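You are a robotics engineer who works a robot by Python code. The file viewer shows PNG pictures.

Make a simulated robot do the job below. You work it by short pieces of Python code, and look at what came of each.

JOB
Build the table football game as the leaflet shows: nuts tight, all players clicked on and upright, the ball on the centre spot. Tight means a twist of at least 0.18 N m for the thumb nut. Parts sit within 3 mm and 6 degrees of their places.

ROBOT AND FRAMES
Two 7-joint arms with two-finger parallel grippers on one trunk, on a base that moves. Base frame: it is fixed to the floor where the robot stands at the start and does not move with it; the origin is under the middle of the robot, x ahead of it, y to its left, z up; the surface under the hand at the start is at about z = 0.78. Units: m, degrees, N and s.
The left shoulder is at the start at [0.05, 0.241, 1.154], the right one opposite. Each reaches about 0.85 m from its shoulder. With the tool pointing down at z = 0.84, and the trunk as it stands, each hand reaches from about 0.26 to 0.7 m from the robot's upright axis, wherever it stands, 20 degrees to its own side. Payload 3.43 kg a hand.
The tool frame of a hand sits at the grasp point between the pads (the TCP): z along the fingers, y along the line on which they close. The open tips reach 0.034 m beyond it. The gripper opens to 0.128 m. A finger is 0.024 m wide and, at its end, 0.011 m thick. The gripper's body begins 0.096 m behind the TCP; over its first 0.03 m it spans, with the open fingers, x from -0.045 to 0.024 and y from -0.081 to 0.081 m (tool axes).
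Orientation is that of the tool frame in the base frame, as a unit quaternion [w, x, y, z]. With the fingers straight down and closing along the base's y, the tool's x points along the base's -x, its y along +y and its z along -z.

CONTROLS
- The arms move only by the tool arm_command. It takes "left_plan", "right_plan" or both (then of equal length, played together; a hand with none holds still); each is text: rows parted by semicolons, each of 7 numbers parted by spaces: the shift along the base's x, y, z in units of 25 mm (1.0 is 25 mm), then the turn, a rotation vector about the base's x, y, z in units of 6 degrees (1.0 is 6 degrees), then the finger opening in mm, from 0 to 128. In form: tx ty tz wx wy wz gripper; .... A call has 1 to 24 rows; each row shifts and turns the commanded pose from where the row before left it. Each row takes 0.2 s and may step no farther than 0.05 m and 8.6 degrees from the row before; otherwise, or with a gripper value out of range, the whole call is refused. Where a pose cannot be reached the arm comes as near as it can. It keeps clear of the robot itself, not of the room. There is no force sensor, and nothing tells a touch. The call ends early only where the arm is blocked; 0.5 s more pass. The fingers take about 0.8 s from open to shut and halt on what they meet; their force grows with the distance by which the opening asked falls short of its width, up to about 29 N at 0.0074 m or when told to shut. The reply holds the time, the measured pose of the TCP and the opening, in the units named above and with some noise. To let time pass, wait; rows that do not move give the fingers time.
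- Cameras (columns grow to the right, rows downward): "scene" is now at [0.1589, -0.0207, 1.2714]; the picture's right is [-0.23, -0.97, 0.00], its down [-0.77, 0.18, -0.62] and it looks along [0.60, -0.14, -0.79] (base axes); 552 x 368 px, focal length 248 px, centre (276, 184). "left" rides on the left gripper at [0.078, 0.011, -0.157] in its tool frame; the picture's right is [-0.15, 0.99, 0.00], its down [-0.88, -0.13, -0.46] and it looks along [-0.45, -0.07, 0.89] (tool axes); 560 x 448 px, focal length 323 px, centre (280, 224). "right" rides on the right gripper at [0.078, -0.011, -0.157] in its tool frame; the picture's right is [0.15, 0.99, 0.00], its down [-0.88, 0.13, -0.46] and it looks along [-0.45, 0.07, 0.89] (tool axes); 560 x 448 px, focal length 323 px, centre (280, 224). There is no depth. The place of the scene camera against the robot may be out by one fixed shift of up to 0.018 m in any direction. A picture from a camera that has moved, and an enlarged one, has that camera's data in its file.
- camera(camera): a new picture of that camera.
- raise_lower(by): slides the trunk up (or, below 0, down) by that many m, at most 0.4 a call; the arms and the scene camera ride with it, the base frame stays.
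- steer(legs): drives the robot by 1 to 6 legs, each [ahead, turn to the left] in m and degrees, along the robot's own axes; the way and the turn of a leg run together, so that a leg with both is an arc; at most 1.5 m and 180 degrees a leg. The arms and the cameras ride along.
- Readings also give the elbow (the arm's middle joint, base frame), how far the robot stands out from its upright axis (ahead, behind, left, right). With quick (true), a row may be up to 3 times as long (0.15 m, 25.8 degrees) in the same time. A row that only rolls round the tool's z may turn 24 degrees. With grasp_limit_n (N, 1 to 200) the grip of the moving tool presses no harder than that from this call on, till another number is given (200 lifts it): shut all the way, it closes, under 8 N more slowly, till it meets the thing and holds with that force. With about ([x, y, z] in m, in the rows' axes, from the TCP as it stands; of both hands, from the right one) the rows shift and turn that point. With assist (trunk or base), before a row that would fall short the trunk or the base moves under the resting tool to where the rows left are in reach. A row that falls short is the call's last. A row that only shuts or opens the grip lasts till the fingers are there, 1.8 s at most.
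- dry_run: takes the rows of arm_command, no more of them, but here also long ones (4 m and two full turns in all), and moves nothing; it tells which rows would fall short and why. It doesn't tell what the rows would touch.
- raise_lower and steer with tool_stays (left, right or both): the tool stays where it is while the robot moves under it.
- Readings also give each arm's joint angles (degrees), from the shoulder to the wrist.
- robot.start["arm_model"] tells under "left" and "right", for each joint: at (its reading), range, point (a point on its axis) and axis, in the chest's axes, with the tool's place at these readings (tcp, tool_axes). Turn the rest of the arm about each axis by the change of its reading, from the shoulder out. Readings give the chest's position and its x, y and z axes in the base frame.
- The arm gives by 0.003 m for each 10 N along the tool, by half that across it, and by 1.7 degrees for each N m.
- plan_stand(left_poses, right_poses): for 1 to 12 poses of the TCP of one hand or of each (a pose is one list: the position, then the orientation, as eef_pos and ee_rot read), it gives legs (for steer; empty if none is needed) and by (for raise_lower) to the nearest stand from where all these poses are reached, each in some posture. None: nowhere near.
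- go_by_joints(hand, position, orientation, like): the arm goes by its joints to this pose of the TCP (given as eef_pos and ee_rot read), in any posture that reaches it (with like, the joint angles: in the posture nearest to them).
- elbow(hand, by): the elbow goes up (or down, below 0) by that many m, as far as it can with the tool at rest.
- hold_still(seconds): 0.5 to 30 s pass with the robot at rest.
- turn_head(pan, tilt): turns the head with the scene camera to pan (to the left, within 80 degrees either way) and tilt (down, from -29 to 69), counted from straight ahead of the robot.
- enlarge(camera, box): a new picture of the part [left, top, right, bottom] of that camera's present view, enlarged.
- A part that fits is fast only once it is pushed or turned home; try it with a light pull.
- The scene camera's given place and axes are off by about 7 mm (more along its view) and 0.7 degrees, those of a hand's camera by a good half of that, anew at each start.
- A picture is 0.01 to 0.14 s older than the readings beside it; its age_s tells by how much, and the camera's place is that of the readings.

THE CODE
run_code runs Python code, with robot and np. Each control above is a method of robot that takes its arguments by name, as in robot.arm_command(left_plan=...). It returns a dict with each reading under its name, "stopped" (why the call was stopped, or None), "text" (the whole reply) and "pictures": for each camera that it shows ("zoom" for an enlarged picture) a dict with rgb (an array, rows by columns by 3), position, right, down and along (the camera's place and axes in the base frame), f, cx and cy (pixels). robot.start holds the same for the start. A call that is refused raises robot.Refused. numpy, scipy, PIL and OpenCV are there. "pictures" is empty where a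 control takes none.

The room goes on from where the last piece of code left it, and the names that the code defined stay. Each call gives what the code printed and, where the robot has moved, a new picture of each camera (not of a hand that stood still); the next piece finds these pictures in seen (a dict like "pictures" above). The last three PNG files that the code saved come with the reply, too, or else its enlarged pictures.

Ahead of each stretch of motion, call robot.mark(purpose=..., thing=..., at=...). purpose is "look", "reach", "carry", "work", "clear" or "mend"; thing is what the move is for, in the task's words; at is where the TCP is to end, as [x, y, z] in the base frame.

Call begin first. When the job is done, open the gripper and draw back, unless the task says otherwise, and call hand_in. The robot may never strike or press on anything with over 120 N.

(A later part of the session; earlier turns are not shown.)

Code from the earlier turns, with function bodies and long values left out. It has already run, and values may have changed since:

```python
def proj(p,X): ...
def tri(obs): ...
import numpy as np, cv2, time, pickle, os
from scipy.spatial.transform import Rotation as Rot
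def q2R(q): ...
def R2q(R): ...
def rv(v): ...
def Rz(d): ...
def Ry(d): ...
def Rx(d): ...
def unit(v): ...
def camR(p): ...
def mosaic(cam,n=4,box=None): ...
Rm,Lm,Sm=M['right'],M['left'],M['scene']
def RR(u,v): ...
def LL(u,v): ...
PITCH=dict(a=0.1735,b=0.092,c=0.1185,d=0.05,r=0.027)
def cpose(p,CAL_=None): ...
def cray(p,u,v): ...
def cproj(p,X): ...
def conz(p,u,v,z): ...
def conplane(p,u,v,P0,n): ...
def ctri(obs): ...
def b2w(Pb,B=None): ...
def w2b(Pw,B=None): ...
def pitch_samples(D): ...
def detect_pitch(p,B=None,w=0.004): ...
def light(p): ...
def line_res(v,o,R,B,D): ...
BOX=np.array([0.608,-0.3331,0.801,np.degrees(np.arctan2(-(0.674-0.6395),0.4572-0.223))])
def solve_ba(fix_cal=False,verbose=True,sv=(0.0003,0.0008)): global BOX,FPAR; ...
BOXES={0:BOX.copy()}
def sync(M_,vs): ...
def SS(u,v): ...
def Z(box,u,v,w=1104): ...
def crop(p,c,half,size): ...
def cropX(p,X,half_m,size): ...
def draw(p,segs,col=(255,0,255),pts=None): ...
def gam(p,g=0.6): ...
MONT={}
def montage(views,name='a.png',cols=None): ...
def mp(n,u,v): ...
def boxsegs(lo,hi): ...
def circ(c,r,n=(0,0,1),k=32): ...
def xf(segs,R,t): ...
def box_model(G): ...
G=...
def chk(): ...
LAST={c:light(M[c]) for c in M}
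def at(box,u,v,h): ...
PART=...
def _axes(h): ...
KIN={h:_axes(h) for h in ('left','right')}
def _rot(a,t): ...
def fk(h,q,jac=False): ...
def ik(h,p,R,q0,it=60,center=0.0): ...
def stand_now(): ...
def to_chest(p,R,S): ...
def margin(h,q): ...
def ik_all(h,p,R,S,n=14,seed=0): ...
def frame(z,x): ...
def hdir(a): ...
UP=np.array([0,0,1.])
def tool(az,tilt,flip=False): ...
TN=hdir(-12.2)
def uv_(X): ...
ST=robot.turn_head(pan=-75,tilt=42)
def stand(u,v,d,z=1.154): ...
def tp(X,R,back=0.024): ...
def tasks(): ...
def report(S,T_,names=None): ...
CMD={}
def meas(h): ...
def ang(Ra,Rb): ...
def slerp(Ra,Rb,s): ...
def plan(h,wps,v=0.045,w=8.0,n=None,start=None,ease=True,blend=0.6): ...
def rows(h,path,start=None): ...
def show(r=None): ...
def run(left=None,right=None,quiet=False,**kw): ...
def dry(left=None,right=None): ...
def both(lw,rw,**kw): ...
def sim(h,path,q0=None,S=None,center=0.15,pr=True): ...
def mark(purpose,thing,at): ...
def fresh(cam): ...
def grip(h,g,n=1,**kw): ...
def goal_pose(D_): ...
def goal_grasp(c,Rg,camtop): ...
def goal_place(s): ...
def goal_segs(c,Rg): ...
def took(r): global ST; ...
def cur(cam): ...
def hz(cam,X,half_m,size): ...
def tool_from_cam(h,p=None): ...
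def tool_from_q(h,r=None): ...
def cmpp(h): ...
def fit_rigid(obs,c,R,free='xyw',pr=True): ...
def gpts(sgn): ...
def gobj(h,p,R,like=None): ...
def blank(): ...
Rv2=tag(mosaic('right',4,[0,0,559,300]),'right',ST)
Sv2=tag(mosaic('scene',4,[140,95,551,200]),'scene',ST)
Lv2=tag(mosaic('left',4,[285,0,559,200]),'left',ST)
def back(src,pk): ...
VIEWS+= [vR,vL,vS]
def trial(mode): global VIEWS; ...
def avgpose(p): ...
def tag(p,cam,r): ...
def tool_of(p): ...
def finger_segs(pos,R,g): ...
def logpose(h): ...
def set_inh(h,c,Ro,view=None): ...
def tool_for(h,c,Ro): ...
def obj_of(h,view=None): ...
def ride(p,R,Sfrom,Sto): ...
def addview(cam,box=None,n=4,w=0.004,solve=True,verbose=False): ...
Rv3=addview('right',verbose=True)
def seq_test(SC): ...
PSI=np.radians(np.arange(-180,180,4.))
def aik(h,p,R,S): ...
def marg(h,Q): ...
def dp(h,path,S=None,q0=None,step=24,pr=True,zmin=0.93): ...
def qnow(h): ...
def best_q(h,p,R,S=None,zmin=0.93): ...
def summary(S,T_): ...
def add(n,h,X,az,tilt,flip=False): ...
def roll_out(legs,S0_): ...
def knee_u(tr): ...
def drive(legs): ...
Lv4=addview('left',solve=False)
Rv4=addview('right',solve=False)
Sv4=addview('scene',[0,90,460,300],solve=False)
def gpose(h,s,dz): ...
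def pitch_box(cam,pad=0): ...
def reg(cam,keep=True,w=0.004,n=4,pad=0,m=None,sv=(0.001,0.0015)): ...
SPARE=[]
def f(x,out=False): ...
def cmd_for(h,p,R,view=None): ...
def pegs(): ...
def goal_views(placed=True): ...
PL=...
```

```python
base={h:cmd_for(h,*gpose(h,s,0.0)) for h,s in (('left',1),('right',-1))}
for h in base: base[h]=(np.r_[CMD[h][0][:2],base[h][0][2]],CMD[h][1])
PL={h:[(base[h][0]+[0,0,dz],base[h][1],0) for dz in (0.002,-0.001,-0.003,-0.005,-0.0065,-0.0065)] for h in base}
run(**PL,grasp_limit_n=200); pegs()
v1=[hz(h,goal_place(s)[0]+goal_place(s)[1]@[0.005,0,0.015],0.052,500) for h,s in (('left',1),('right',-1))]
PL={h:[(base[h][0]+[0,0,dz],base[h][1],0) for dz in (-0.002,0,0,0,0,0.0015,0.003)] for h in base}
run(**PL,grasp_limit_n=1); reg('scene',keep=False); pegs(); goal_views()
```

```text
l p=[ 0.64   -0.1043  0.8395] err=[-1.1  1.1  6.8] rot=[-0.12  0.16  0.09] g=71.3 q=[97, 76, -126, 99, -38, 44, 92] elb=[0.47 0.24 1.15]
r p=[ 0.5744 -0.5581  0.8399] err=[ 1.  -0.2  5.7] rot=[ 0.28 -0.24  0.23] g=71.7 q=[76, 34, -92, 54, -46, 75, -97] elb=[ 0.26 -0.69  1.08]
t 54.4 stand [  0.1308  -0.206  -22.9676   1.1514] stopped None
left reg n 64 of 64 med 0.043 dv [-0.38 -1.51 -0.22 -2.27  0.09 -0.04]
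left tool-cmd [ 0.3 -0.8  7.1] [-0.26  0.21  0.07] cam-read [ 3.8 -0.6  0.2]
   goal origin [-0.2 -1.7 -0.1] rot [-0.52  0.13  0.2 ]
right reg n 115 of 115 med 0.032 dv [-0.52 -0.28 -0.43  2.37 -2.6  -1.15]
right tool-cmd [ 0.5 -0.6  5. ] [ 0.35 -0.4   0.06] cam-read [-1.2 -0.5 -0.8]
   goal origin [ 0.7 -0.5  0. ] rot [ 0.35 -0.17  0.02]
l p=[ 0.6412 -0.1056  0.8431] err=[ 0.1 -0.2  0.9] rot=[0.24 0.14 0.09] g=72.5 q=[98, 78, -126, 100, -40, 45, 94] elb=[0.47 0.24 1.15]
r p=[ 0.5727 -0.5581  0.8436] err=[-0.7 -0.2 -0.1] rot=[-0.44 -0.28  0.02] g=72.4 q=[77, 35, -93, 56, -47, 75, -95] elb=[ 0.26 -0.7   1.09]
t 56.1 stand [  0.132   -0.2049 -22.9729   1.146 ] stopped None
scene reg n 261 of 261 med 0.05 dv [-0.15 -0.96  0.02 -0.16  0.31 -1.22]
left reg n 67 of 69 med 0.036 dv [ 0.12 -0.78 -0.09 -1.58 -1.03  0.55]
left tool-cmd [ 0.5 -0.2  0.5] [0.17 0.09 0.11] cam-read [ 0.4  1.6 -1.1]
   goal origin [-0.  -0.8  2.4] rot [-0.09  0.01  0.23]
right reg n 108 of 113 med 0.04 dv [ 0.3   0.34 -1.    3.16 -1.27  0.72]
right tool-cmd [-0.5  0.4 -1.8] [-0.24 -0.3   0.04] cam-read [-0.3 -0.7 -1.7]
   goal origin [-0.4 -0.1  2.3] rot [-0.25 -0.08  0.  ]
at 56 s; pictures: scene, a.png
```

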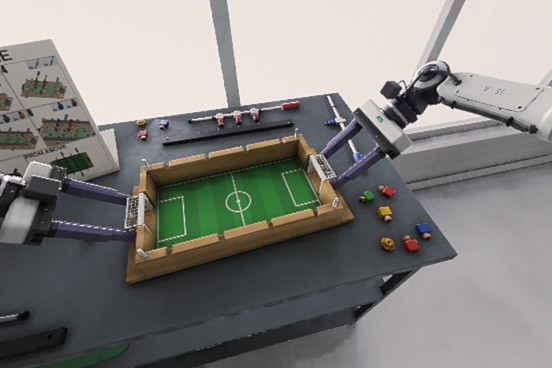

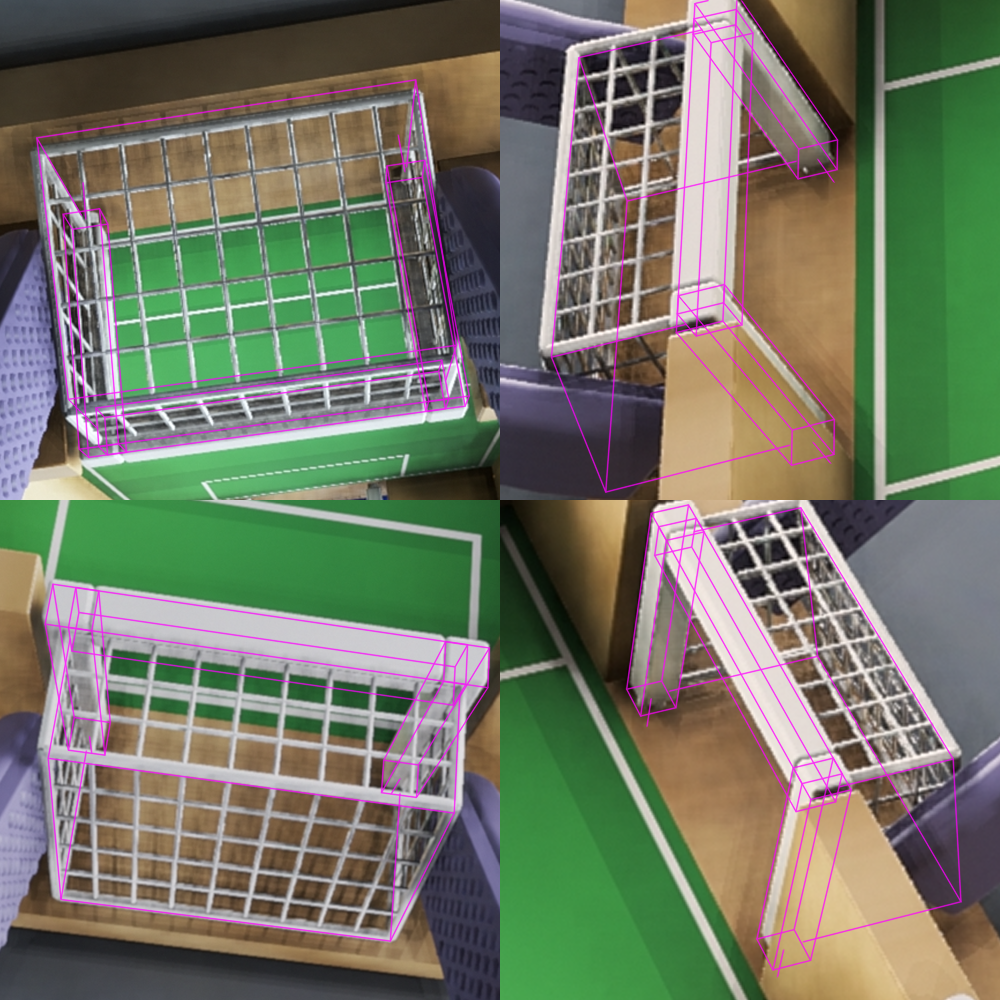

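```python
PL={h:[(base[h][0]+[0,0,dz],base[h][1],0) for dz in (0.001,-0.001,-0.002)] for h in base}
run(**PL,grasp_limit_n=15,quiet=True)
mark('clear','goals',base['right'][0]-0.05*base['right'][1][:,2])
run(**{h:[(base[h][0]+[0,0,-0.001],base[h][1],90)]*4 for h in base},quiet=True)
run(**{h:plan(h,[(base[h][0]-0.04*base[h][1][:,2]+[0,0,0.03],None,90)],v=0.025) for h in base})
reg('scene',keep=False); reg('left'); reg('right'); goal_views()
```

```text
l p=[ 0.6457 -0.076   0.8976] err=[0.5 1.2 0.4] rot=[0.13 0.1  0.2 ] g=89.8 q=[104, 84, -121, 102, -45, 56, 100] elb=[0.44 0.26 1.15]
r p=[ 0.5717 -0.5881  0.9009] err=[ 2.5 -2.1  2. ] rot=[ 0.11 -0.14  0.  ] g=89.8 q=[82, 37, -92, 54, -46, 82, -94] elb=[ 0.25 -0.71  1.11]
t 59.2 stand [  0.1316  -0.2054 -22.9729   1.1486] stopped None
scene reg n 261 of 262 med 0.053 dv [-0.25 -0.98 -0.09 -0.26  0.17 -1.2 ]
left reg n 169 of 169 med 0.053 dv [-0.32 -0.56  0.07 -0.71  0.35  0.36]
right reg n 180 of 180 med 0.062 dv [ 0.28  0.28 -1.91  2.43  0.09 -0.22]
at 59 s; pictures: scene, right, left, a.png
```

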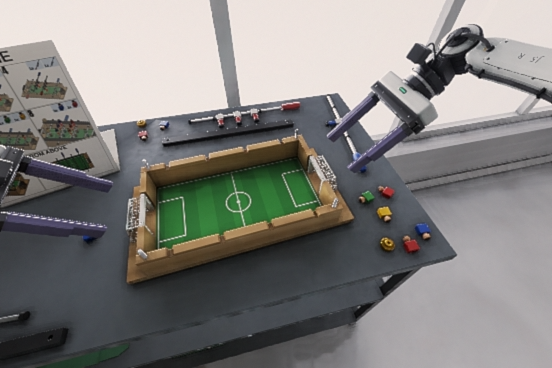

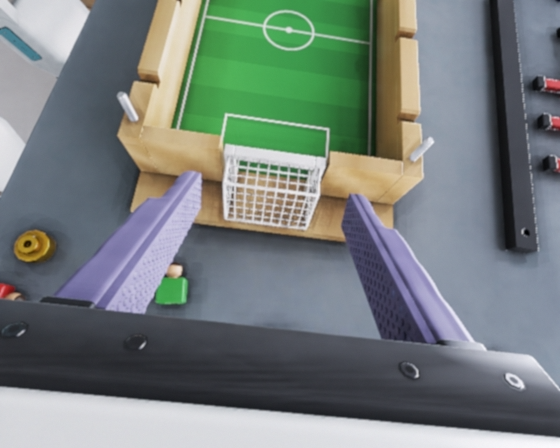

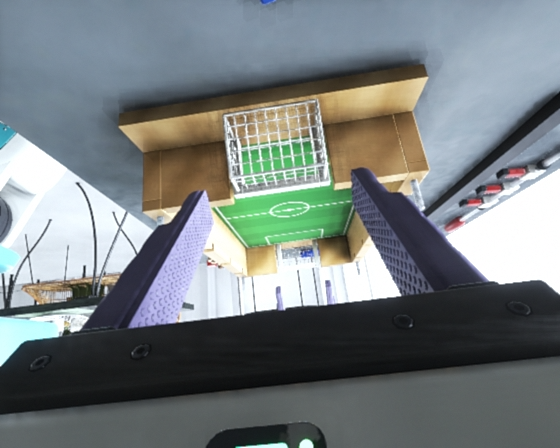

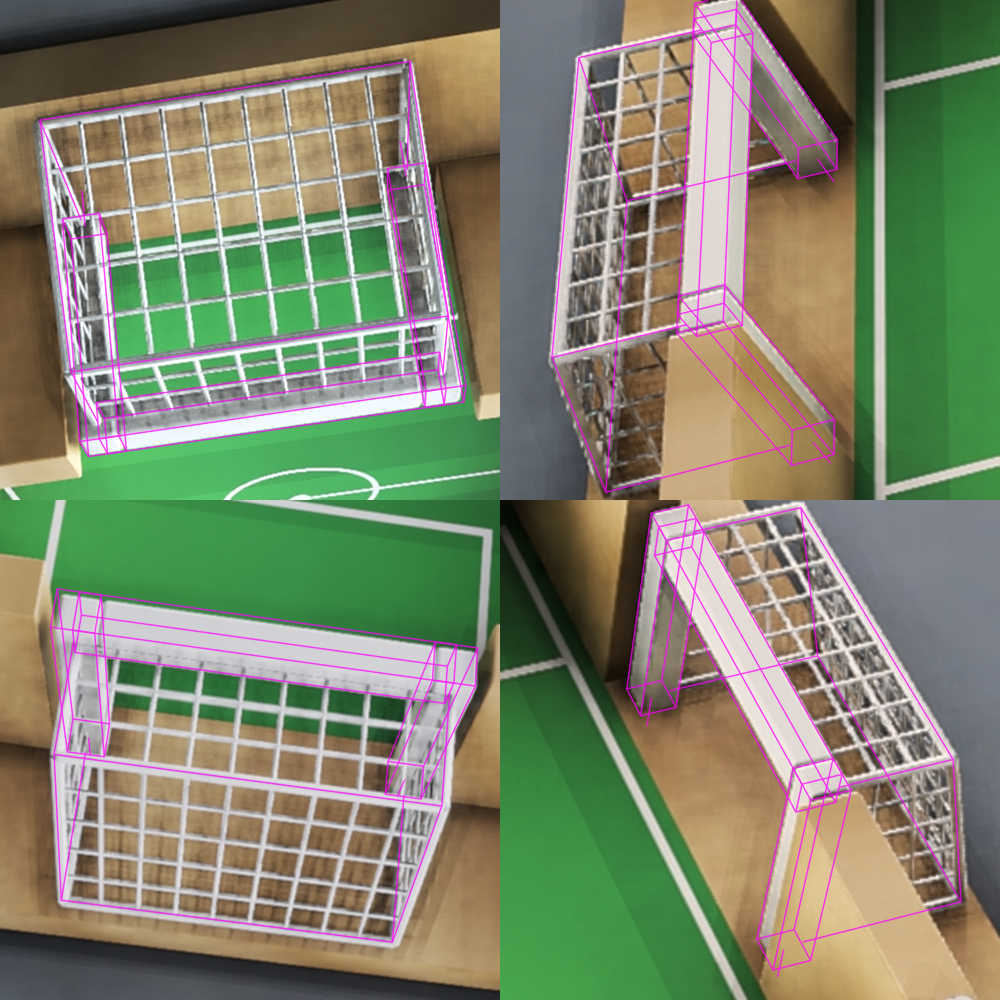

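```python
for k in (0,1,3,4,len(SPARE)-2,len(SPARE)-1): VIEWS.append(SPARE[k])
for v in VIEWS:
    if len(v.get('lines',[])):
        lr=line_res(v,*cpose(v),BOXES[v['ep']],PITCH); v['lines']=[l for l,e in zip(v['lines'],lr) if abs(e)<0.0005]
t=time.time(); info=solve_ba(sv=(0.0007,0.001)); print(time.time()-t,BOXES); LAST.clear(); SPARE.clear()
for m,v in zip((Lm,Rm,Sm,Rv2,Lv2,Sv2,Rv3,Lv4,Rv4,Sv4),VIEWS): m['dv']=v['dv']
reg('scene',keep=False)
montage([cropX(Sm,PART['rkHip']+[0.012,0,0],0.05,(500,400)),cropX(Rv2,PART['rkHip']+[0.0,-0.03,0],0.05,(500,400)),cropX(Sm,PART['b3Hip']+[0.012,0,0],0.08,(500,400)),
  hz('scene',PART['bkHip'],0.05,(500,400)),hz('scene',PART['r3Hip'],0.08,(500,400)),hz('right',PART['r3Hip']-[0.03,0,0],0.08,(500,400))],'a.png',3)
```

```text
left [-0.4   2.21 -0.78  7.71  5.64  4.06] +- [0.2 0.2 0.8 0.5 0.8 0.6]
right [ 3.56 -1.36  2.89  1.38 -2.8   4.95] +- [0.2 0.3 0.8 0.6 0.6 0.7]
scene [ -3.4   -0.92   6.97 -10.99  -8.21  -1.43] +- [4.  4.3 5.2 0.8 0.9 0.9]
shift [ -8.9    1.13 -13.39] +- [3.6 4.1 5.8]
F [0.0119 0.0008 0.0339] pitch {'a': 0.1731, 'b': 0.09202, 'c': 0.11922, 'd': 0.05023, 'r': 0.02698}
BOX [ 0.6077 -0.3315  0.7964 -8.6881] +- [0.0003 0.0004 0.0004 0.0425]
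4.428911924362183 {0: array([ 0.6072, -0.3323,  0.7963, -8.5952]), 1: array([ 0.6077, -0.3315,  0.7964, -8.6881])}
scene reg n 264 of 264 med 0.051 dv [-0.48 -1.   -0.1  -0.22  0.07 -1.44]
at 59 s; pictures: a.png
```

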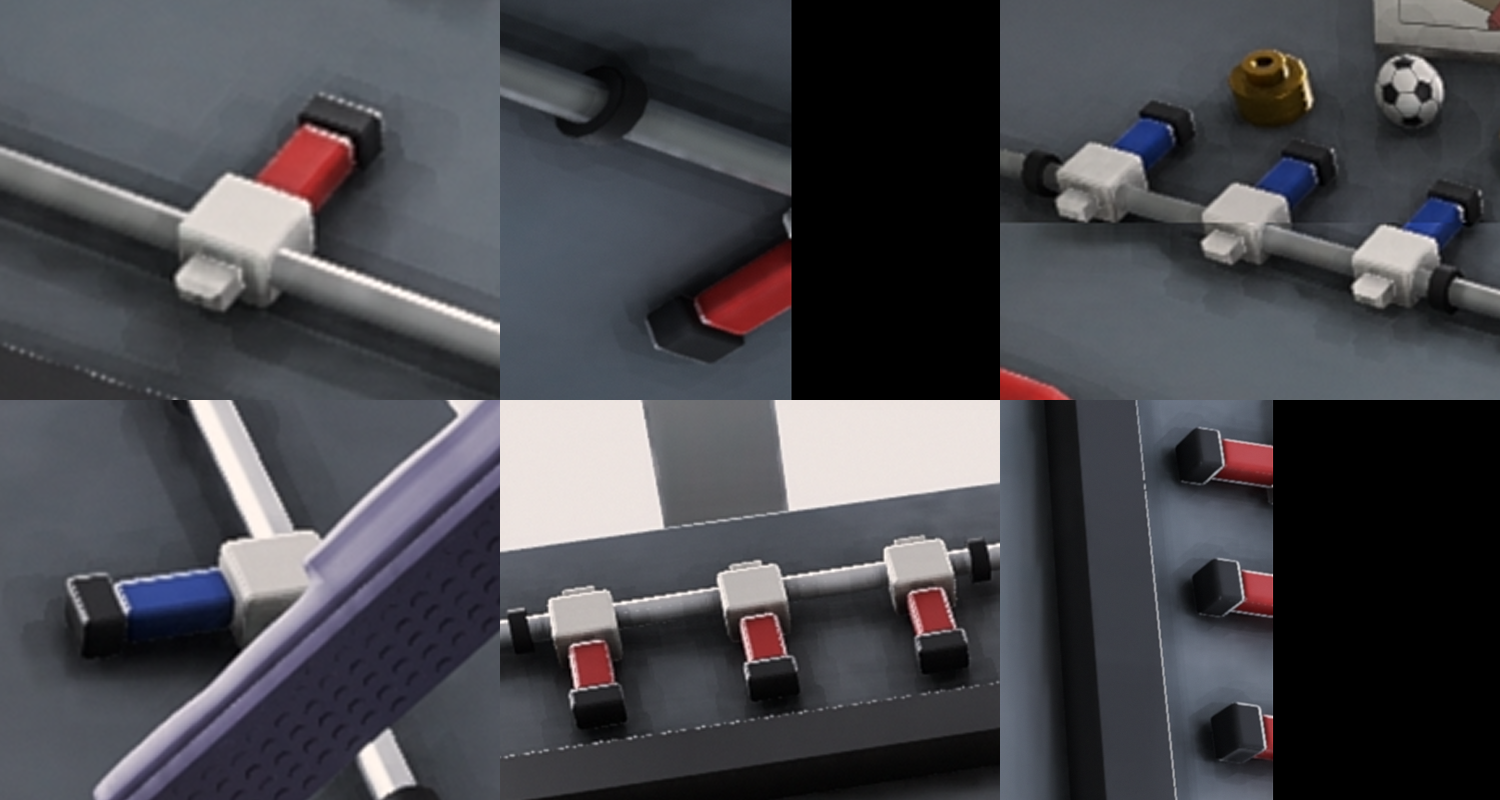

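```python
MA=MONT['a']
ZT=BOX[2]-0.0155
# rod frame: origin at the middle hip on the axis, x toward the handle, z toward the tenon
RM=dict(hw=0.010,ht=0.008,top=0.006,bot=0.014,tw=0.0055,tt=0.0026,tl=0.008,leg=0.046,end=0.147,h0=0.150,h1=0.214,hr=0.0105,pitch=0.05)
def rod_segs(c,R,n=1,torso=False):
    S=[np.array([[-RM['end'],0,0],[RM['h1'],0,0]]),circ([-RM['end'],0,0],0.006,(1,0,0)),circ([RM['h1']-0.004,0,0],RM['hr'],(1,0,0)),circ([RM['h0']+0.004,0,0],RM['hr'],(1,0,0))]
    for x in ([0] if n==1 else [-RM['pitch'],0,RM['pitch']]):
        S+=boxsegs([x-RM['hw'],-RM['ht'],-RM['bot']],[x+RM['hw'],RM['ht'],RM['top']])+boxsegs([x-RM['tw'],-RM['tt'],RM['top']],[x+RM['tw'],RM['tt'],RM['top']+RM['tl']])+boxsegs([x-0.008,-0.007,-RM['leg']],[x+0.008,0.007,-RM['leg']+0.007])
    return xf(S,R,c)
def lying(hip,H,foot):
    x=unit((H-hip)*[1,1,0]); z=np.cross(x,UP); z*=np.sign(z@(hip-foot)); return np.array([*hip[:2],ZT+0.009]),np.stack([x,np.cross(z,x),z],1)
def at(box,u,v,h): return conz(*Z(box,u,v),ZT+h)
E_=conz(Sm,550+592,230+367,ZT+0.007); H_=conz(Sm,550+122,230+203,ZT+0.0105); hip=conz(*mp(MA,243,232),ZT+0.017); print(E_,H_,hip,np.linalg.norm(H_-E_))
x=unit(H_-E_); ROD={'rk':lying(E_+x*((hip-E_)@x),H_,PART['rkFoot'])}
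S=rod_segs(*ROD['rk'])
montage([draw(cropX(Sm,ROD['rk'][0]+[0.012,0,0],0.045,(500,400)),S),draw(cropX(Lm,ROD['rk'][0]+ROD['rk'][1][:,0]*0.18,0.05,(500,400)),S),draw(cropX(Lm,ROD['rk'][0]-ROD['rk'][1][:,0]*0.11,0.05,(500,400)),S)],'a.png',3)
def pinch(c,R,phi,camtop):
    """tool on the hip, closing along the rod; phi: angle of the tool from the tenon's direction toward the side that lay up"""
    b=R[:,1]*np.sign(R[2,1]); z=-(R[:,2]*np.cos(np.radians(phi))+b*np.sin(np.radians(phi))); w=b*np.cos(np.radians(phi))-R[:,2]*np.sin(np.radians(phi))
    return c+w*0.0175+z*(0.006-0.034),frame(z,w if camtop else -w)
def rod_place(Y,red):
    x=Rz(BOX[3])@[-1 if red else 1,0,0]; return b2w([0,Y,G['sb']+0.004]),np.stack([x,np.cross(UP,x),UP],1)
def carry_tool(p,R,c0,R0_,c1,R1): D=R1@R0_.T; return c1+D@(p-c0),D@R
for phi,ct in ((45,False),(45,True),(35,True),(28,True)):
    p,R=pinch(*ROD['rk'],phi,ct); p2,R2=carry_tool(p,R,*ROD['rk'],*rod_place(0.135,True)); print('phi',phi,ct)
    pa=plan('left',[(p-0.06*R[:,2]+[0,0,0.05],R),(p,R)]); q=sim('left',pa); dp('left',pa,q0=qnow('left'))
    pb=plan('left',[(p+[0.04,-0.02,0.14],R),(p2+[0,0,0.09],R2),(p2,R2)],start=pa[-1]); sim('left',pb,q); dp('left',pb)
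```

```text
[0.548  0.0739 0.7879] [0.6348 0.4167 0.7914] [0.5821 0.2132 0.7979] 0.35363396868375063
phi 45 False
sim left n=14 end=[69, 129, -119, 121, -25, -2, 103] margin=2@8 err=0.2 jump=25 elbz=1.11
  dp margin 8: [104, 90, -120, 105, -49, 54, 104] -> [4, 120, -86, 121, 103, 38, -3]
sim left n=22 end=[-52, 145, -4, 119, 85, 28, 170] margin=2@6 err=115.2 jump=37 elbz=1.23
  dp margin 20: [-43, 19, 65, 123, 69, -68, -27] -> [15, 48, -10, 104, 89, -81, 124]
phi 45 True
sim left n=19 end=[69, 129, -119, 121, -31, -2, -70] margin=2@13 err=0.3 jump=47 elbz=1.07
  dp: no way at 1 of 19
sim left n=22 end=[-54, 132, 10, 104, 15, 31, 59] margin=2@6 err=0.2 jump=32 elbz=1.23
  dp margin 20: [-43, 19, 65, 123, -111, 68, -27] -> [15, 48, -10, 104, -91, 81, 124]
phi 35 True
sim left n=20 end=[83, 136, -131, 118, 51, 7, -164] margin=2@12 err=0.3 jump=131 elbz=1.08
  dp: no way at 1 of 20
sim left n=22 end=[52, 68, -61, 107, 100, -61, -47] margin=4@7 err=0.2 jump=13 elbz=1.07
  dp margin 12: [-46, 13, 64, 121, -102, 55, -39] -> [20, 42, -10, 107, -104, 93, 132]
phi 28 True
sim left n=20 end=[79, 131, -137, 115, -111, -24, -1] margin=2@12 err=0.2 jump=25 elbz=1.09
  dp: no way at 1 of 20
sim left n=22 end=[80, 67, -92, 108, -80, 58, 140] margin=2@6 err=14.9 jump=24 elbz=1.12
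  dp margin 7: [-46, 8, 63, 119, -93, 50, -51] -> [-57, 126, 31, 108, -52, 35, 126]
at 59 s; pictures: a.png
```

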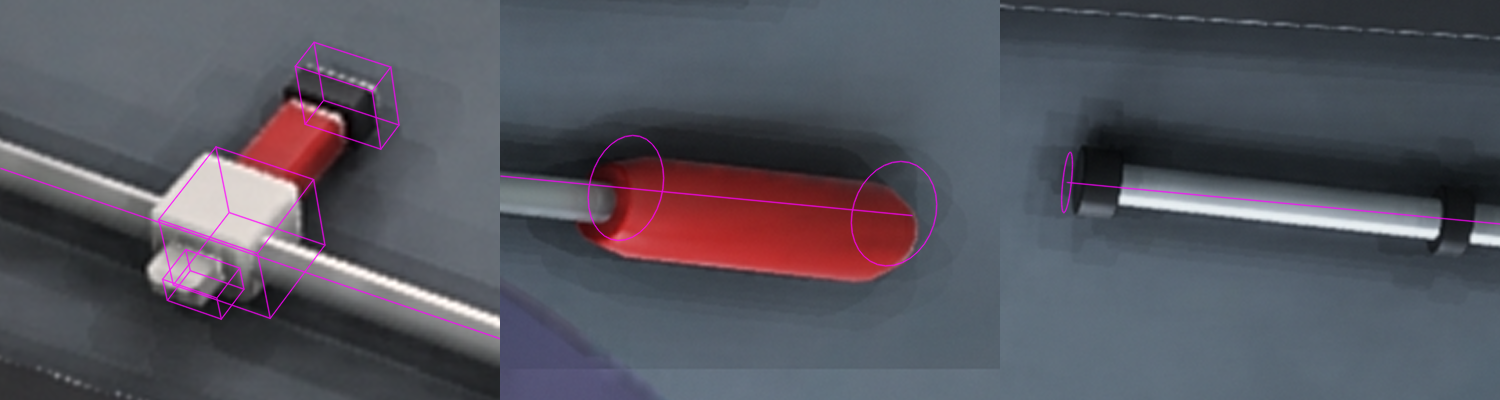

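```python
lib=r'''
def track(h,path,q,S):
    qs=[]; lo,hi=KIN[h][3].T; q=np.array(q,float); Wt=np.array([1,1,1,.25,.25,.25]); ez=9; jump=0
    for x in path:
        pc,Rc=to_chest(x[0],x[1],S); qa=q.copy()
        for k in range(12):
            pp,Rt,J=fk(h,q,True); M_=Rc@Rt.T; e=np.r_[pc-pp,0.5*np.array([M_[2,1]-M_[1,2],M_[0,2]-M_[2,0],M_[1,0]-M_[0,1]])]*Wt; J=J*Wt[:,None]
            if np.linalg.norm(e)<3e-4: break
            dq=np.degrees(J.T@np.linalg.solve(J@J.T+1e-4*np.eye(6),e)); q=q+dq*min(1,8/np.abs(dq).max())
        else: return -99,qs,0,0
        if marg(h,q)<-8: return -50,qs,0,0
        qs.append(q.copy()); jump=max(jump,np.abs(q-qa).max()); ez=min(ez,fk(h,q)[2][3][2]+S[3])
    return float(marg(h,np.array(qs)).min()),qs,ez,jump
def search(h,path,S=None,top=4,zmin=0.95,qfrom=None,stride=3,pr=True):
    S=stand_now() if S is None else S; r=aik(h,path[0][0],path[0][1],S)
    if r is None: print('out of reach'); return []
    Q,E=r; m=marg(h,Q); out=[]; qfrom=qnow(h) if qfrom is None else qfrom
    for b in range(4):
        best=None
        for i in range(0,len(PSI),stride):
            if m[i,b]<4 or E[i,2]<zmin: continue
            mg,qs,ez,jump=track(h,path[1:],Q[i,b],S); mg=min(mg,m[i,b])
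            if mg<2 or ez<zmin: continue
            sc=min(mg,22)-max(0,jump-15)*0.5-np.abs(Q[i,b]-qfrom).max()*0.03
            if best is None or sc>best[0]: best=(sc,mg,Q[i,b],qs[-1],ez,jump,E[i])
        if best: out.append(best)
    out.sort(key=lambda x:-x[0])
    if pr:
        for o in out[:top]: print(f'   m={o[1]:.0f} ez={o[4]:.2f} jump={o[5]:.0f}',np.round(o[2]).astype(int).tolist(),'->',np.round(o[3]).astype(int).tolist(),'elb',np.round(o[6],2))
        if not out: print('   none')
    return out
def sweep(h,q1,q0=None,S=None,n=7):
    S=stand_now() if S is None else S; q0=qnow(h) if q0 is None else q0; Rc=Rz(S[2]); o=np.array([S[0],S[1],S[3]])
    for s in np.linspace(0,1,n):
        p,R,Pj=fk(h,q0+(q1-q0)*s); print('   tip',np.round(Rc@(p+0.034*R[:,2])+o,2),'z',np.round(Rc@R[:,2],1),'cam',np.round(Rc@(p+R@[0.09,0,-0.16])+o,2),'elb',np.round(Rc@Pj[3]+o,2))
'''
open('lib13.py','w').write(lib); exec(lib)
ROD['rk']=(ROD['rk'][0]+[0.003,0.002,0],Rz(-0.4)@ROD['rk'][1])
def pinch(c,R,phi,camtop,deep=0.010):
    b=R[:,1]*np.sign(R[2,1]); z=-(R[:,2]*np.cos(np.radians(phi))+b*np.sin(np.radians(phi))); w=b*np.cos(np.radians(phi))-R[:,2]*np.sin(np.radians(phi))
    return c+w*0.0172+z*(deep-0.034),frame(z,w if camtop else -w)
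for ct in (False,True):
    p,R=pinch(*ROD['rk'],40,ct); p2,R2=carry_tool(p,R,*ROD['rk'],*rod_place(0.135,True)); print('camtop',ct)
    st=(p-0.05*R[:,2]+[0.0,0,0.10],R,50)
    pa=[st]+plan('left',[(p-0.05*R[:,2]+[0,0,0.01],R),(p,R)],start=st); pb=plan('left',[(p+[0.03,-0.01,0.13],R),(p2+[0,0,0.09],R2),(p2,R2)],start=pa[-1])
    o=search('left',pa+pb)
    if o: sweep('left',o[0][2])
```

```text
camtop False
   m=3 ez=1.21 jump=14 [117, 35, 97, 130, -73, -105, -157] -> [112, -15, 139, 106, -86, -81, 20] elb [0.55 0.09 1.26]
   tip [ 0.64 -0.1   0.87] z [-0.1 -0.7 -0.7] cam [0.67 0.1  0.95] elb [0.44 0.26 1.15]
   tip [ 0.74 -0.24  1.25] z [ 0.4 -0.9 -0.1] cam [ 0.76 -0.02  1.28] elb [0.47 0.24 1.18]
   tip [ 0.53 -0.16  1.63] z [ 0.  -0.7  0.7] cam [0.53 0.03 1.55] elb [0.49 0.21 1.2 ]
   tip [0.21 0.15 1.7 ] z [-0.6  0.1  0.8] cam [0.29 0.2  1.5 ] elb [0.51 0.18 1.22]
   tip [0.13 0.45 1.41] z [-0.5  0.8  0.1] cam [0.21 0.28 1.32] elb [0.52 0.16 1.24]
   tip [0.33 0.48 1.06] z [ 0.2  0.7 -0.7] cam [0.24 0.31 1.14] elb [0.54 0.13 1.25]
   tip [0.57 0.22 0.93] z [ 0.7 -0.2 -0.6] cam [0.37 0.27 0.98] elb [0.55 0.09 1.26]
camtop True
   m=3 ez=1.21 jump=14 [117, 35, 97, 130, 107, 105, -157] -> [112, -15, 139, 106, 94, 81, 20] elb [0.55 0.09 1.26]
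   tip [ 0.64 -0.1   0.87] z [-0.1 -0.7 -0.7] cam [0.67 0.1  0.95] elb [0.44 0.26 1.15]
   tip [ 0.56 -0.23  1.2 ] z [-0.3 -0.9 -0.3] cam [ 0.7  -0.07  1.22] elb [0.47 0.24 1.18]
   tip [ 0.31 -0.15  1.4 ] z [-0.8 -0.6 -0.1] cam [ 0.5  -0.08  1.49] elb [0.49 0.21 1.2 ]
   tip [0.12 0.08 1.37] z [-0.9 -0.1 -0.4] cam [0.26 0.12 1.52] elb [0.51 0.18 1.22]
   tip [0.15 0.29 1.17] z [-0.5  0.2 -0.8] cam [0.24 0.33 1.36] elb [0.52 0.16 1.24]
   tip [0.35 0.33 0.99] z [ 0.2  0.1 -1. ] cam [0.37 0.36 1.2 ] elb [0.54 0.13 1.25]
   tip [0.57 0.22 0.93] z [ 0.7 -0.2 -0.6] cam [0.48 0.24 1.12] elb [0.55 0.09 1.26]
at 59 s; pictures: none, as the robot has not moved
```

```python
v=Rv3; Mi=np.array([1,-1,1])
def sym(l,r):
    o1,d1=cray(v,l[0]*4,l[1]*4); o2,d2=cray(v,r[0]*4,r[1]*4); o1=o1*Mi; d1=d1*Mi
    A=np.stack([d1,-d2],1); t=np.linalg.lstsq(A,o2-o1,rcond=None)[0]; return np.round((o1+d1*t[0]+o2+d2*t[1])/2,3),round(float(np.linalg.norm(o1+d1*t[0]-o2-d2*t[1])),3)
print('teal',sym((70,52),(22,168)),'knee front',sym((172,82),(143,178)),'wheel front',sym((176,140),(135,243)))
for u,w in ((0,190),(45,186),(88,183),(0,100),(60,122),(104,152),(156,180),(143,215),(70,235),(47,30),(30,75)):
    print((u,w),[np.round(conplane(v,u*4,w*4,[x,0,0],np.array([1.,0,0])),2).tolist() for x in (0.0,0.08,0.16)])
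def search(h,path,S=None,top=4,zmin=0.95,qfrom=None,stride=3,pr=True):
    S=stand_now() if S is None else S; r=aik(h,path[0][0],path[0][1],S)
    if r is None: print('out of reach'); return []
    Q,E=r; m=marg(h,Q); out=[]; qfrom=qnow(h) if qfrom is None else qfrom; Rc=Rz(S[2]); o=np.array([S[0],S[1],S[3]]); sg=1 if h=='left' else -1
    for b in range(4):
        best=None
        for i in range(0,len(PSI),stride):
            if m[i,b]<4: continue
            mg,qs,ez,jump=track(h,path[1:],Q[i,b],S); mg=min(mg,m[i,b])
            if mg<2: continue
            el=np.array([fk(h,q)[2][3] for q in [Q[i,b]]+qs]); ew=el@Rc.T+o
            if ((ew[:,2]<zmin)&(ew@TN>0.36)).any() or ((el[:,1]*sg<0.27)&(el[:,0]<0.2)).any() or (el[:,1]*sg<0.15).any(): continue
            sc=min(mg,22)-max(0,jump-15)*0.5-np.abs(Q[i,b]-qfrom).max()*0.03
            if best is None or sc>best[0]: best=(sc,mg,Q[i,b],qs[-1],ez,jump,E[i])
        if best: out.append(best)
    out.sort(key=lambda x:-x[0])
    if pr:
        for o in out[:top]: print(f'   m={o[1]:.0f} ez={o[4]:.2f} jump={o[5]:.0f}',np.round(o[2]).astype(int).tolist(),'->',np.round(o[3]).astype(int).tolist(),'elb',np.round(o[6],2))
        if not out: print('   none')
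    return out
def turned(d): S_=stand_now(); S_[2]=-12.2+d; return S_
for d in (-10.8,20):
  for ct in (False,True):
    S_=turned(d); p,R=pinch(*ROD['rk'],40,ct); p2,R2=carry_tool(p,R,*ROD['rk'],*rod_place(0.135,True)); print('delta',d,'camtop',ct)
    st=(p-0.04*R[:,2]+[0.0,0,0.03],R,50)
    pa=[st]+plan('left',[(p,R)],start=st); pb=plan('left',[(p+[0.05,-0.01,0.10],slerp(R,R2,0.15)),(p2+[0,0,0.09],R2),(p2,R2)],start=pa[-1])
    o=search('left',pa+pb,S_)
    p0,R0_=ride(*CMD['left'][:2],stand_now(),S_); pc=plan('left',[st],start=(p0,R0_,0)); sim('left',pc+pa+pb,S=S_)
```

```text
teal (array([-0.061, -0.149,  0.491]), 0.011) knee front (array([ 0.181, -0.123,  0.495]), 0.006) wheel front (array([ 0.078, -0.192,  0.118]), 0.025)
(0, 190) [[-0.0, -0.23, 0.58], [0.08, -0.25, 0.68], [0.16, -0.28, 0.77]]
(45, 186) [[0.0, -0.18, 0.49], [0.08, -0.21, 0.6], [0.16, -0.25, 0.71]]
(88, 183) [[0.0, -0.11, 0.35], [0.08, -0.16, 0.49], [0.16, -0.2, 0.63]]
(0, 100) [[-0.0, -0.1, 0.66], [0.08, -0.15, 0.74], [0.16, -0.2, 0.82]]
(60, 122) [[0.0, -0.05, 0.52], [0.08, -0.11, 0.63], [0.16, -0.16, 0.74]]
(104, 152) [[0.0, -0.01, 0.34], [0.08, -0.07, 0.48], [0.16, -0.14, 0.62]]
(156, 180) [[0.0, 0.1, -0.06], [0.08, 0.01, 0.15], [0.16, -0.07, 0.36]]
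(143, 215) [[0.0, -0.05, -0.04], [0.08, -0.11, 0.17], [0.16, -0.17, 0.37]]
(70, 235) [[0.0, -0.24, 0.34], [0.08, -0.27, 0.48], [0.16, -0.29, 0.62]]
(47, 30) [[0.0, 0.06, 0.64], [0.08, -0.01, 0.73], [0.16, -0.09, 0.81]]
(30, 75) [[0.0, -0.03, 0.63], [0.08, -0.09, 0.72], [0.16, -0.15, 0.81]]
delta -10.8 camtop False
   m=11 ez=1.09 jump=15 [50, 136, -111, 125, 70, 18, 12] -> [60, 71, -75, 106, 109, -52, 125] elb [0.21 0.27 1.28]
   m=3 ez=1.19 jump=15 [106, 40, 114, 125, -62, -102, -162] -> [111, -16, 138, 106, -85, -82, 20] elb [0.56 0.11 1.2 ]
sim left n=35 end=[-50, 145, 0, 121, 88, 19, 170] margin=2@9 err=112.1 jump=21 elbz=1.11
delta -10.8 camtop True
   m=11 ez=1.09 jump=15 [50, 136, -111, 125, -110, -18, 12] -> [60, 71, -75, 106, -71, 52, 125] elb [0.21 0.27 1.28]
   m=3 ez=1.19 jump=15 [106, 40, 114, 125, 118, 102, -162] -> [111, -16, 138, 106, 95, 82, 20] elb [0.56 0.11 1.2 ]
sim left n=40 end=[-52, 139, 7, 106, 19, 28, 59] margin=2@13 err=0.2 jump=32 elbz=1.09
delta 20 camtop False
   m=19 ez=0.99 jump=15 [26, 94, -53, 119, 61, -16, 22] -> [55, 13, -51, 70, 83, -85, 116] elb [0.12 0.35 1.16]
   m=13 ez=0.99 jump=15 [26, 94, -53, 119, -119, 16, -158] -> [55, 13, -51, 70, -97, 85, -64] elb [0.12 0.35 1.16]
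   m=5 ez=0.95 jump=14 [-29, 72, 15, 119, 68, -35, 1] -> [47, 2, -30, 70, 64, -98, 112] elb [0.08 0.33 1.06]
sim left n=31 end=[95, 15, -121, 70, 151, -49, 97] margin=2@6 err=185.9 jump=114 elbz=1.12
delta 20 camtop True
   m=19 ez=0.99 jump=15 [26, 94, -53, 119, -119, 16, 22] -> [55, 13, -51, 70, -97, 85, 116] elb [0.12 0.35 1.16]
   m=13 ez=0.99 jump=15 [26, 94, -53, 119, 61, -16, -158] -> [55, 13, -51, 70, 83, -85, -64] elb [0.12 0.35 1.16]
   m=5 ez=0.95 jump=14 [-29, 72, 15, 119, -112, 35, 1] -> [47, 2, -30, 70, -116, 98, 112] elb [0.08 0.33 1.06]
sim left n=43 end=[91, 17, -114, 70, -38, 52, 102] margin=12@25 err=0.3 jump=20 elbz=1.14
at 59 s; pictures: none, as the robot has not moved
```

```python
def drive(legs,stay=None):
    S_a=stand_now(); kw=dict(tool_stays=stay) if stay else {}
    r=robot.steer(legs=[[float(a),float(b)] for a,b in legs],**kw); took(r); S_b=stand_now()
    for h in CMD:
        if stay in (h,'both'): continue
        p,R=ride(CMD[h][0],CMD[h][1],S_a,S_b); CMD[h]=[p,R,CMD[h][2]]
    show(); print(ST['stands out'],'u,v',uv_(np.array([*S_b[:2],0])),'delta',round(S_b[2]+12.2,1))
    if r['stopped']:
        for h in CMD: CMD[h]=[*meas(h),CMD[h][2]]
q=qnow('right')
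for d in np.linspace(-10.8,20,8): q,e=ik('right',*to_chest(*CMD['right'][:2],turned(d)),q)
print(q,e)
p,R=pinch(*ROD['rk'],40,True)
mark('reach','red keeper rod',p)
drive([[0,31]],'right')
```

```text
[ 76.9493  93.7229 -93.0499  88.8172 -41.2898  70.9357 -93.6593] 3.479950672261633e-05
l p=[0.5078 0.1688 0.8973] err=[-1.4  3.4  0.1] rot=[-0.01  0.14  0.22] g=89.8 q=[103, 84, -120, 101, -45, 56, 100] elb=[0.16 0.35 1.15]
r p=[ 0.5677 -0.5901  0.8991] err=[-1.5 -4.1  0.2] rot=[-0.24  0.01 -0.29] g=89.8 q=[74, 94, -91, 89, -41, 70, -94] elb=[ 0.25 -0.75  1.15]
t 64.4 stand [ 0.1324 -0.2064  7.6253  1.1506] stopped None
[0.484, 0.28, 0.605, 0.654] u,v [ 0.173 -0.174  0.   ] delta 19.8
at 64 s; pictures: scene, left
```

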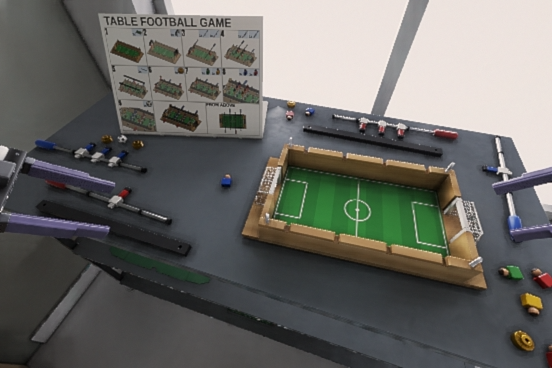

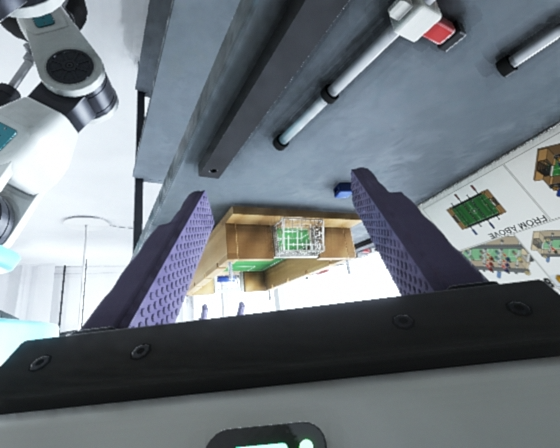

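```python
for h in CMD: CMD[h]=[*meas(h),CMD[h][2]]
reg('scene',keep=False)
ROD['bk']=lying(PART['bkHip'],PART['bkH'],PART['bkFoot'])
c,R=ROD['rk']; c2,R2=ROD['bk']
montage([hz('left',c-R[:,2]*0.015,0.04,500),hz('scene',c-R[:,2]*0.015,0.04,500),hz('scene',c-R[:,0]*0.11,0.05,500),
 hz('scene',c2-R2[:,2]*0.015,0.04,500),hz('scene',c2-R2[:,0]*0.11,0.05,500),hz('scene',c2+R2[:,0]*0.15,0.08,500)],'a.png',3)
```

```text
scene reg n 263 of 263 med 0.044 dv [ 1.27  3.04 -0.03  0.32 -0.1  -0.84]
at 64 s; pictures: a.png
```

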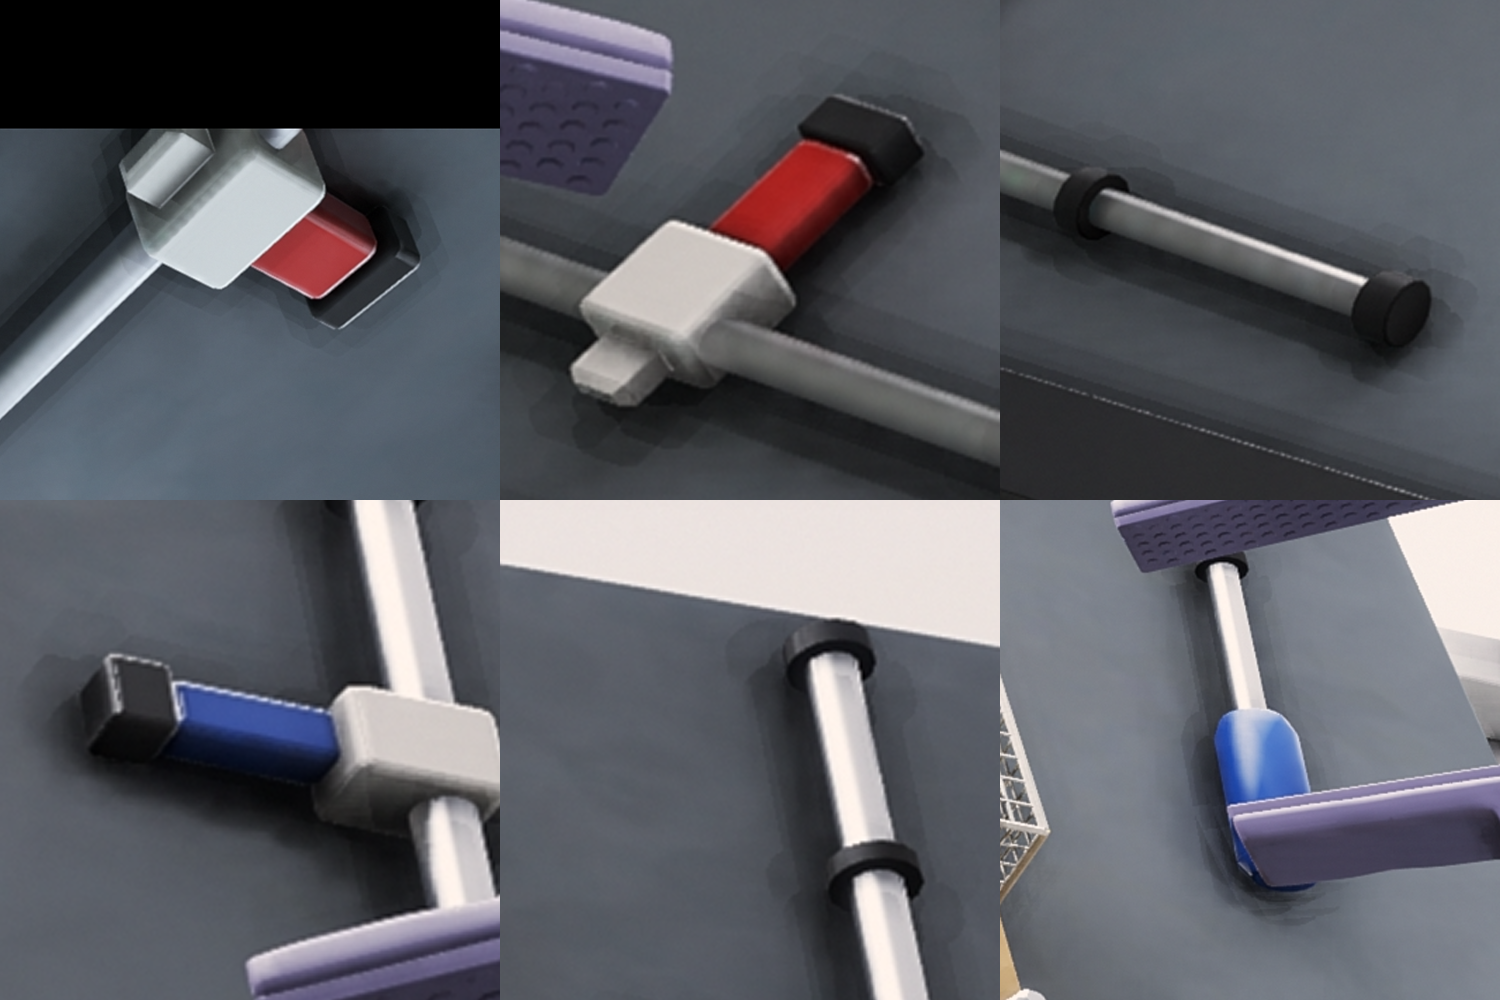

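```python
MA=MONT['a']
src=open('lib2.py').read().replace("p.get('chestR',np.eye(3))@C['shift']","C['shift']"); open('lib2.py','w').write(src)
exec(src[src.index('def cpose'):src.index('def cray')])
Sv5=reg('scene',keep=False,w=0.006); v5=light(Sv5); VIEWS.append(v5)
for v in VIEWS: v['ep']=1
BOXES={1:BOX.copy()}
info=solve_ba(sv=(0.0007,0.001))
for k,v in enumerate(VIEWS):
    if v['cam']=='scene': print(np.round(v['dv']*1000,2))
for m,v in zip((Lm,Rm,Sm,Rv2,Lv2,Sv2,Rv3,Lv4,Rv4,Sv4),VIEWS): m['dv']=v['dv']
cur('scene')['dv']=v5['dv']; Sv5['dv']=v5['dv']
for t_ in MA:
    if t_[4]['cam']=='scene': t_[4]['dv']=v5['dv']
T=dict(hip_top_tenon_E=[(217,289),(688,337)],hip_top_tenon_H=[(324,192),(582,305)],hip_top_tenon_E2=[(147,250),(688,337)])
# left camera looks from the handle's side: top face corners
for k,o in dict(A=[(147,251),(688,338)],B=[(260,147),(581,306)],C=[(326,193),(672,220)],D=[(218,290),(772,253)],footH=[(419,263),(836,95)],footE=[(337,329),(912,119)],tenH=[(181,131),(571,368)],tenE=[(126,178),(620,389)]).items():
    X,e=ctri([mp(MA,*x) for x in o]); print(k,X,np.round(ROD['rk'][1].T@(X-ROD['rk'][0])*1000,1),e)
```

```text
scene reg n 263 of 264 med 0.044 dv [ 1.18  1.82 -0.02  0.35 -0.13 -0.8 ]
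left [-0.53  2.24 -0.29  7.77  6.19  4.01] +- [0.2 0.2 0.6 0.5 0.8 0.6]
right [ 3.64 -1.28  3.2   1.45 -3.04  4.8 ] +- [0.2 0.2 0.6 0.6 0.6 0.7]
scene [ -2.67   0.61   7.23 -10.9   -8.06  -1.12] +- [1.7 3.6 4.4 0.7 0.8 0.7]
shift [ -7.07   3.09 -12.65] +- [1.8 1.8 5.4]
F [0.0118 0.0007 0.0338] pitch {'a': 0.17302, 'b': 0.09198, 'c': 0.11916, 'd': 0.05021, 'r': 0.02697}
BOX [ 0.6075 -0.3319  0.7962 -8.6432] +- [0.0003 0.0003 0.0004 0.0377]
[-0.31  0.01  0.    0.05  0.17  0.21]
[ 0.18 -0.06  0.02  0.09  0.02  0.06]
[-0.07 -0.1  -0.02 -0.09  0.03 -0.3 ]
[ 0.18  0.15 -0.04  0.03 -0.03  0.11]
A [0.5813 0.2095 0.7927] [-6.5 -2.8  3.3] [0.04, 0.35]
B [0.5861 0.2288 0.7941] [13.3 -4.2  3.6] [0.15, 1.37]
C [0.6032 0.2236 0.7926] [ 12.7  -2.7 -14.3] [0.04, 0.31]
D [0.5986 0.2049 0.792 ] [ -6.7  -2.1 -14.6] [0.04, 0.28]
footH [0.6335 0.2133 0.7883] [ 10.3   1.6 -46.3] [0.08, 0.51]
footE [0.6301 0.1987 0.7878] [ -4.6   2.  -46.6] [0.09, 0.59]
tenH [0.5754 0.2264 0.7909] [ 8.3 -1.  13.3] [0.03, 0.29]
tenE [0.5726 0.2176 0.7897] [-0.9  0.2 13.8] [0.0, 0.02]
at 64 s; pictures: 409_zoom.png, 410_zoom.png, 411_zoom.png
```

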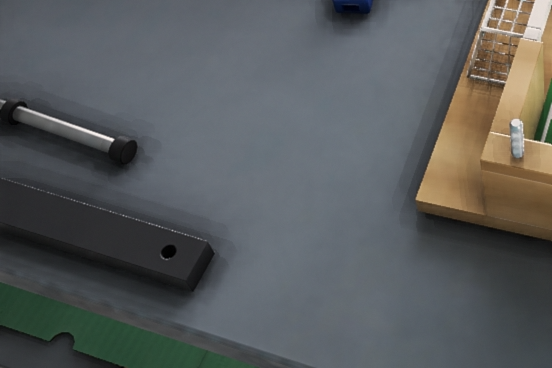

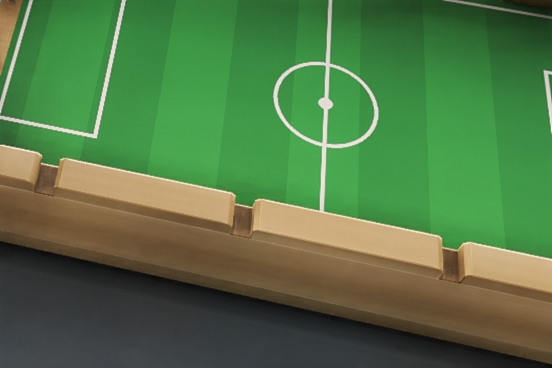

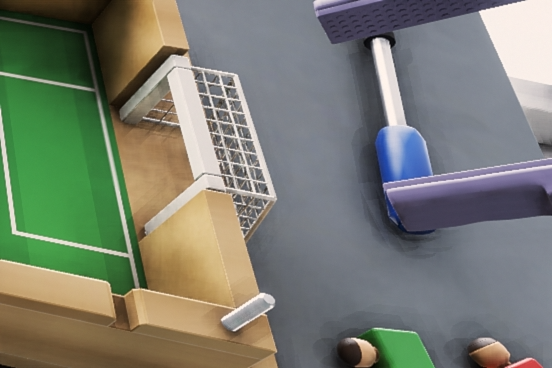

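```python
Xr=np.array([0.487,0.022,0.787]); c,R=ROD['rk']
montage([gam(x) for x in [cropX(Sm,Xr,0.025,380),cropX(Lm,Xr,0.025,380),hz('scene',Xr,0.025,380),hz('left',Xr,0.025,380),
  cropX(Sm,c-R[:,2]*0.015,0.04,380),hz('scene',c-R[:,2]*0.015,0.04,380),hz('scene',b2w([-0.114,0.228,-0.01]),0.025,380),cropX(Lm,b2w([-0.114,0.228,-0.01]),0.025,380)]],'a.png',4)
```

```text
at 64 s; pictures: a.png
```

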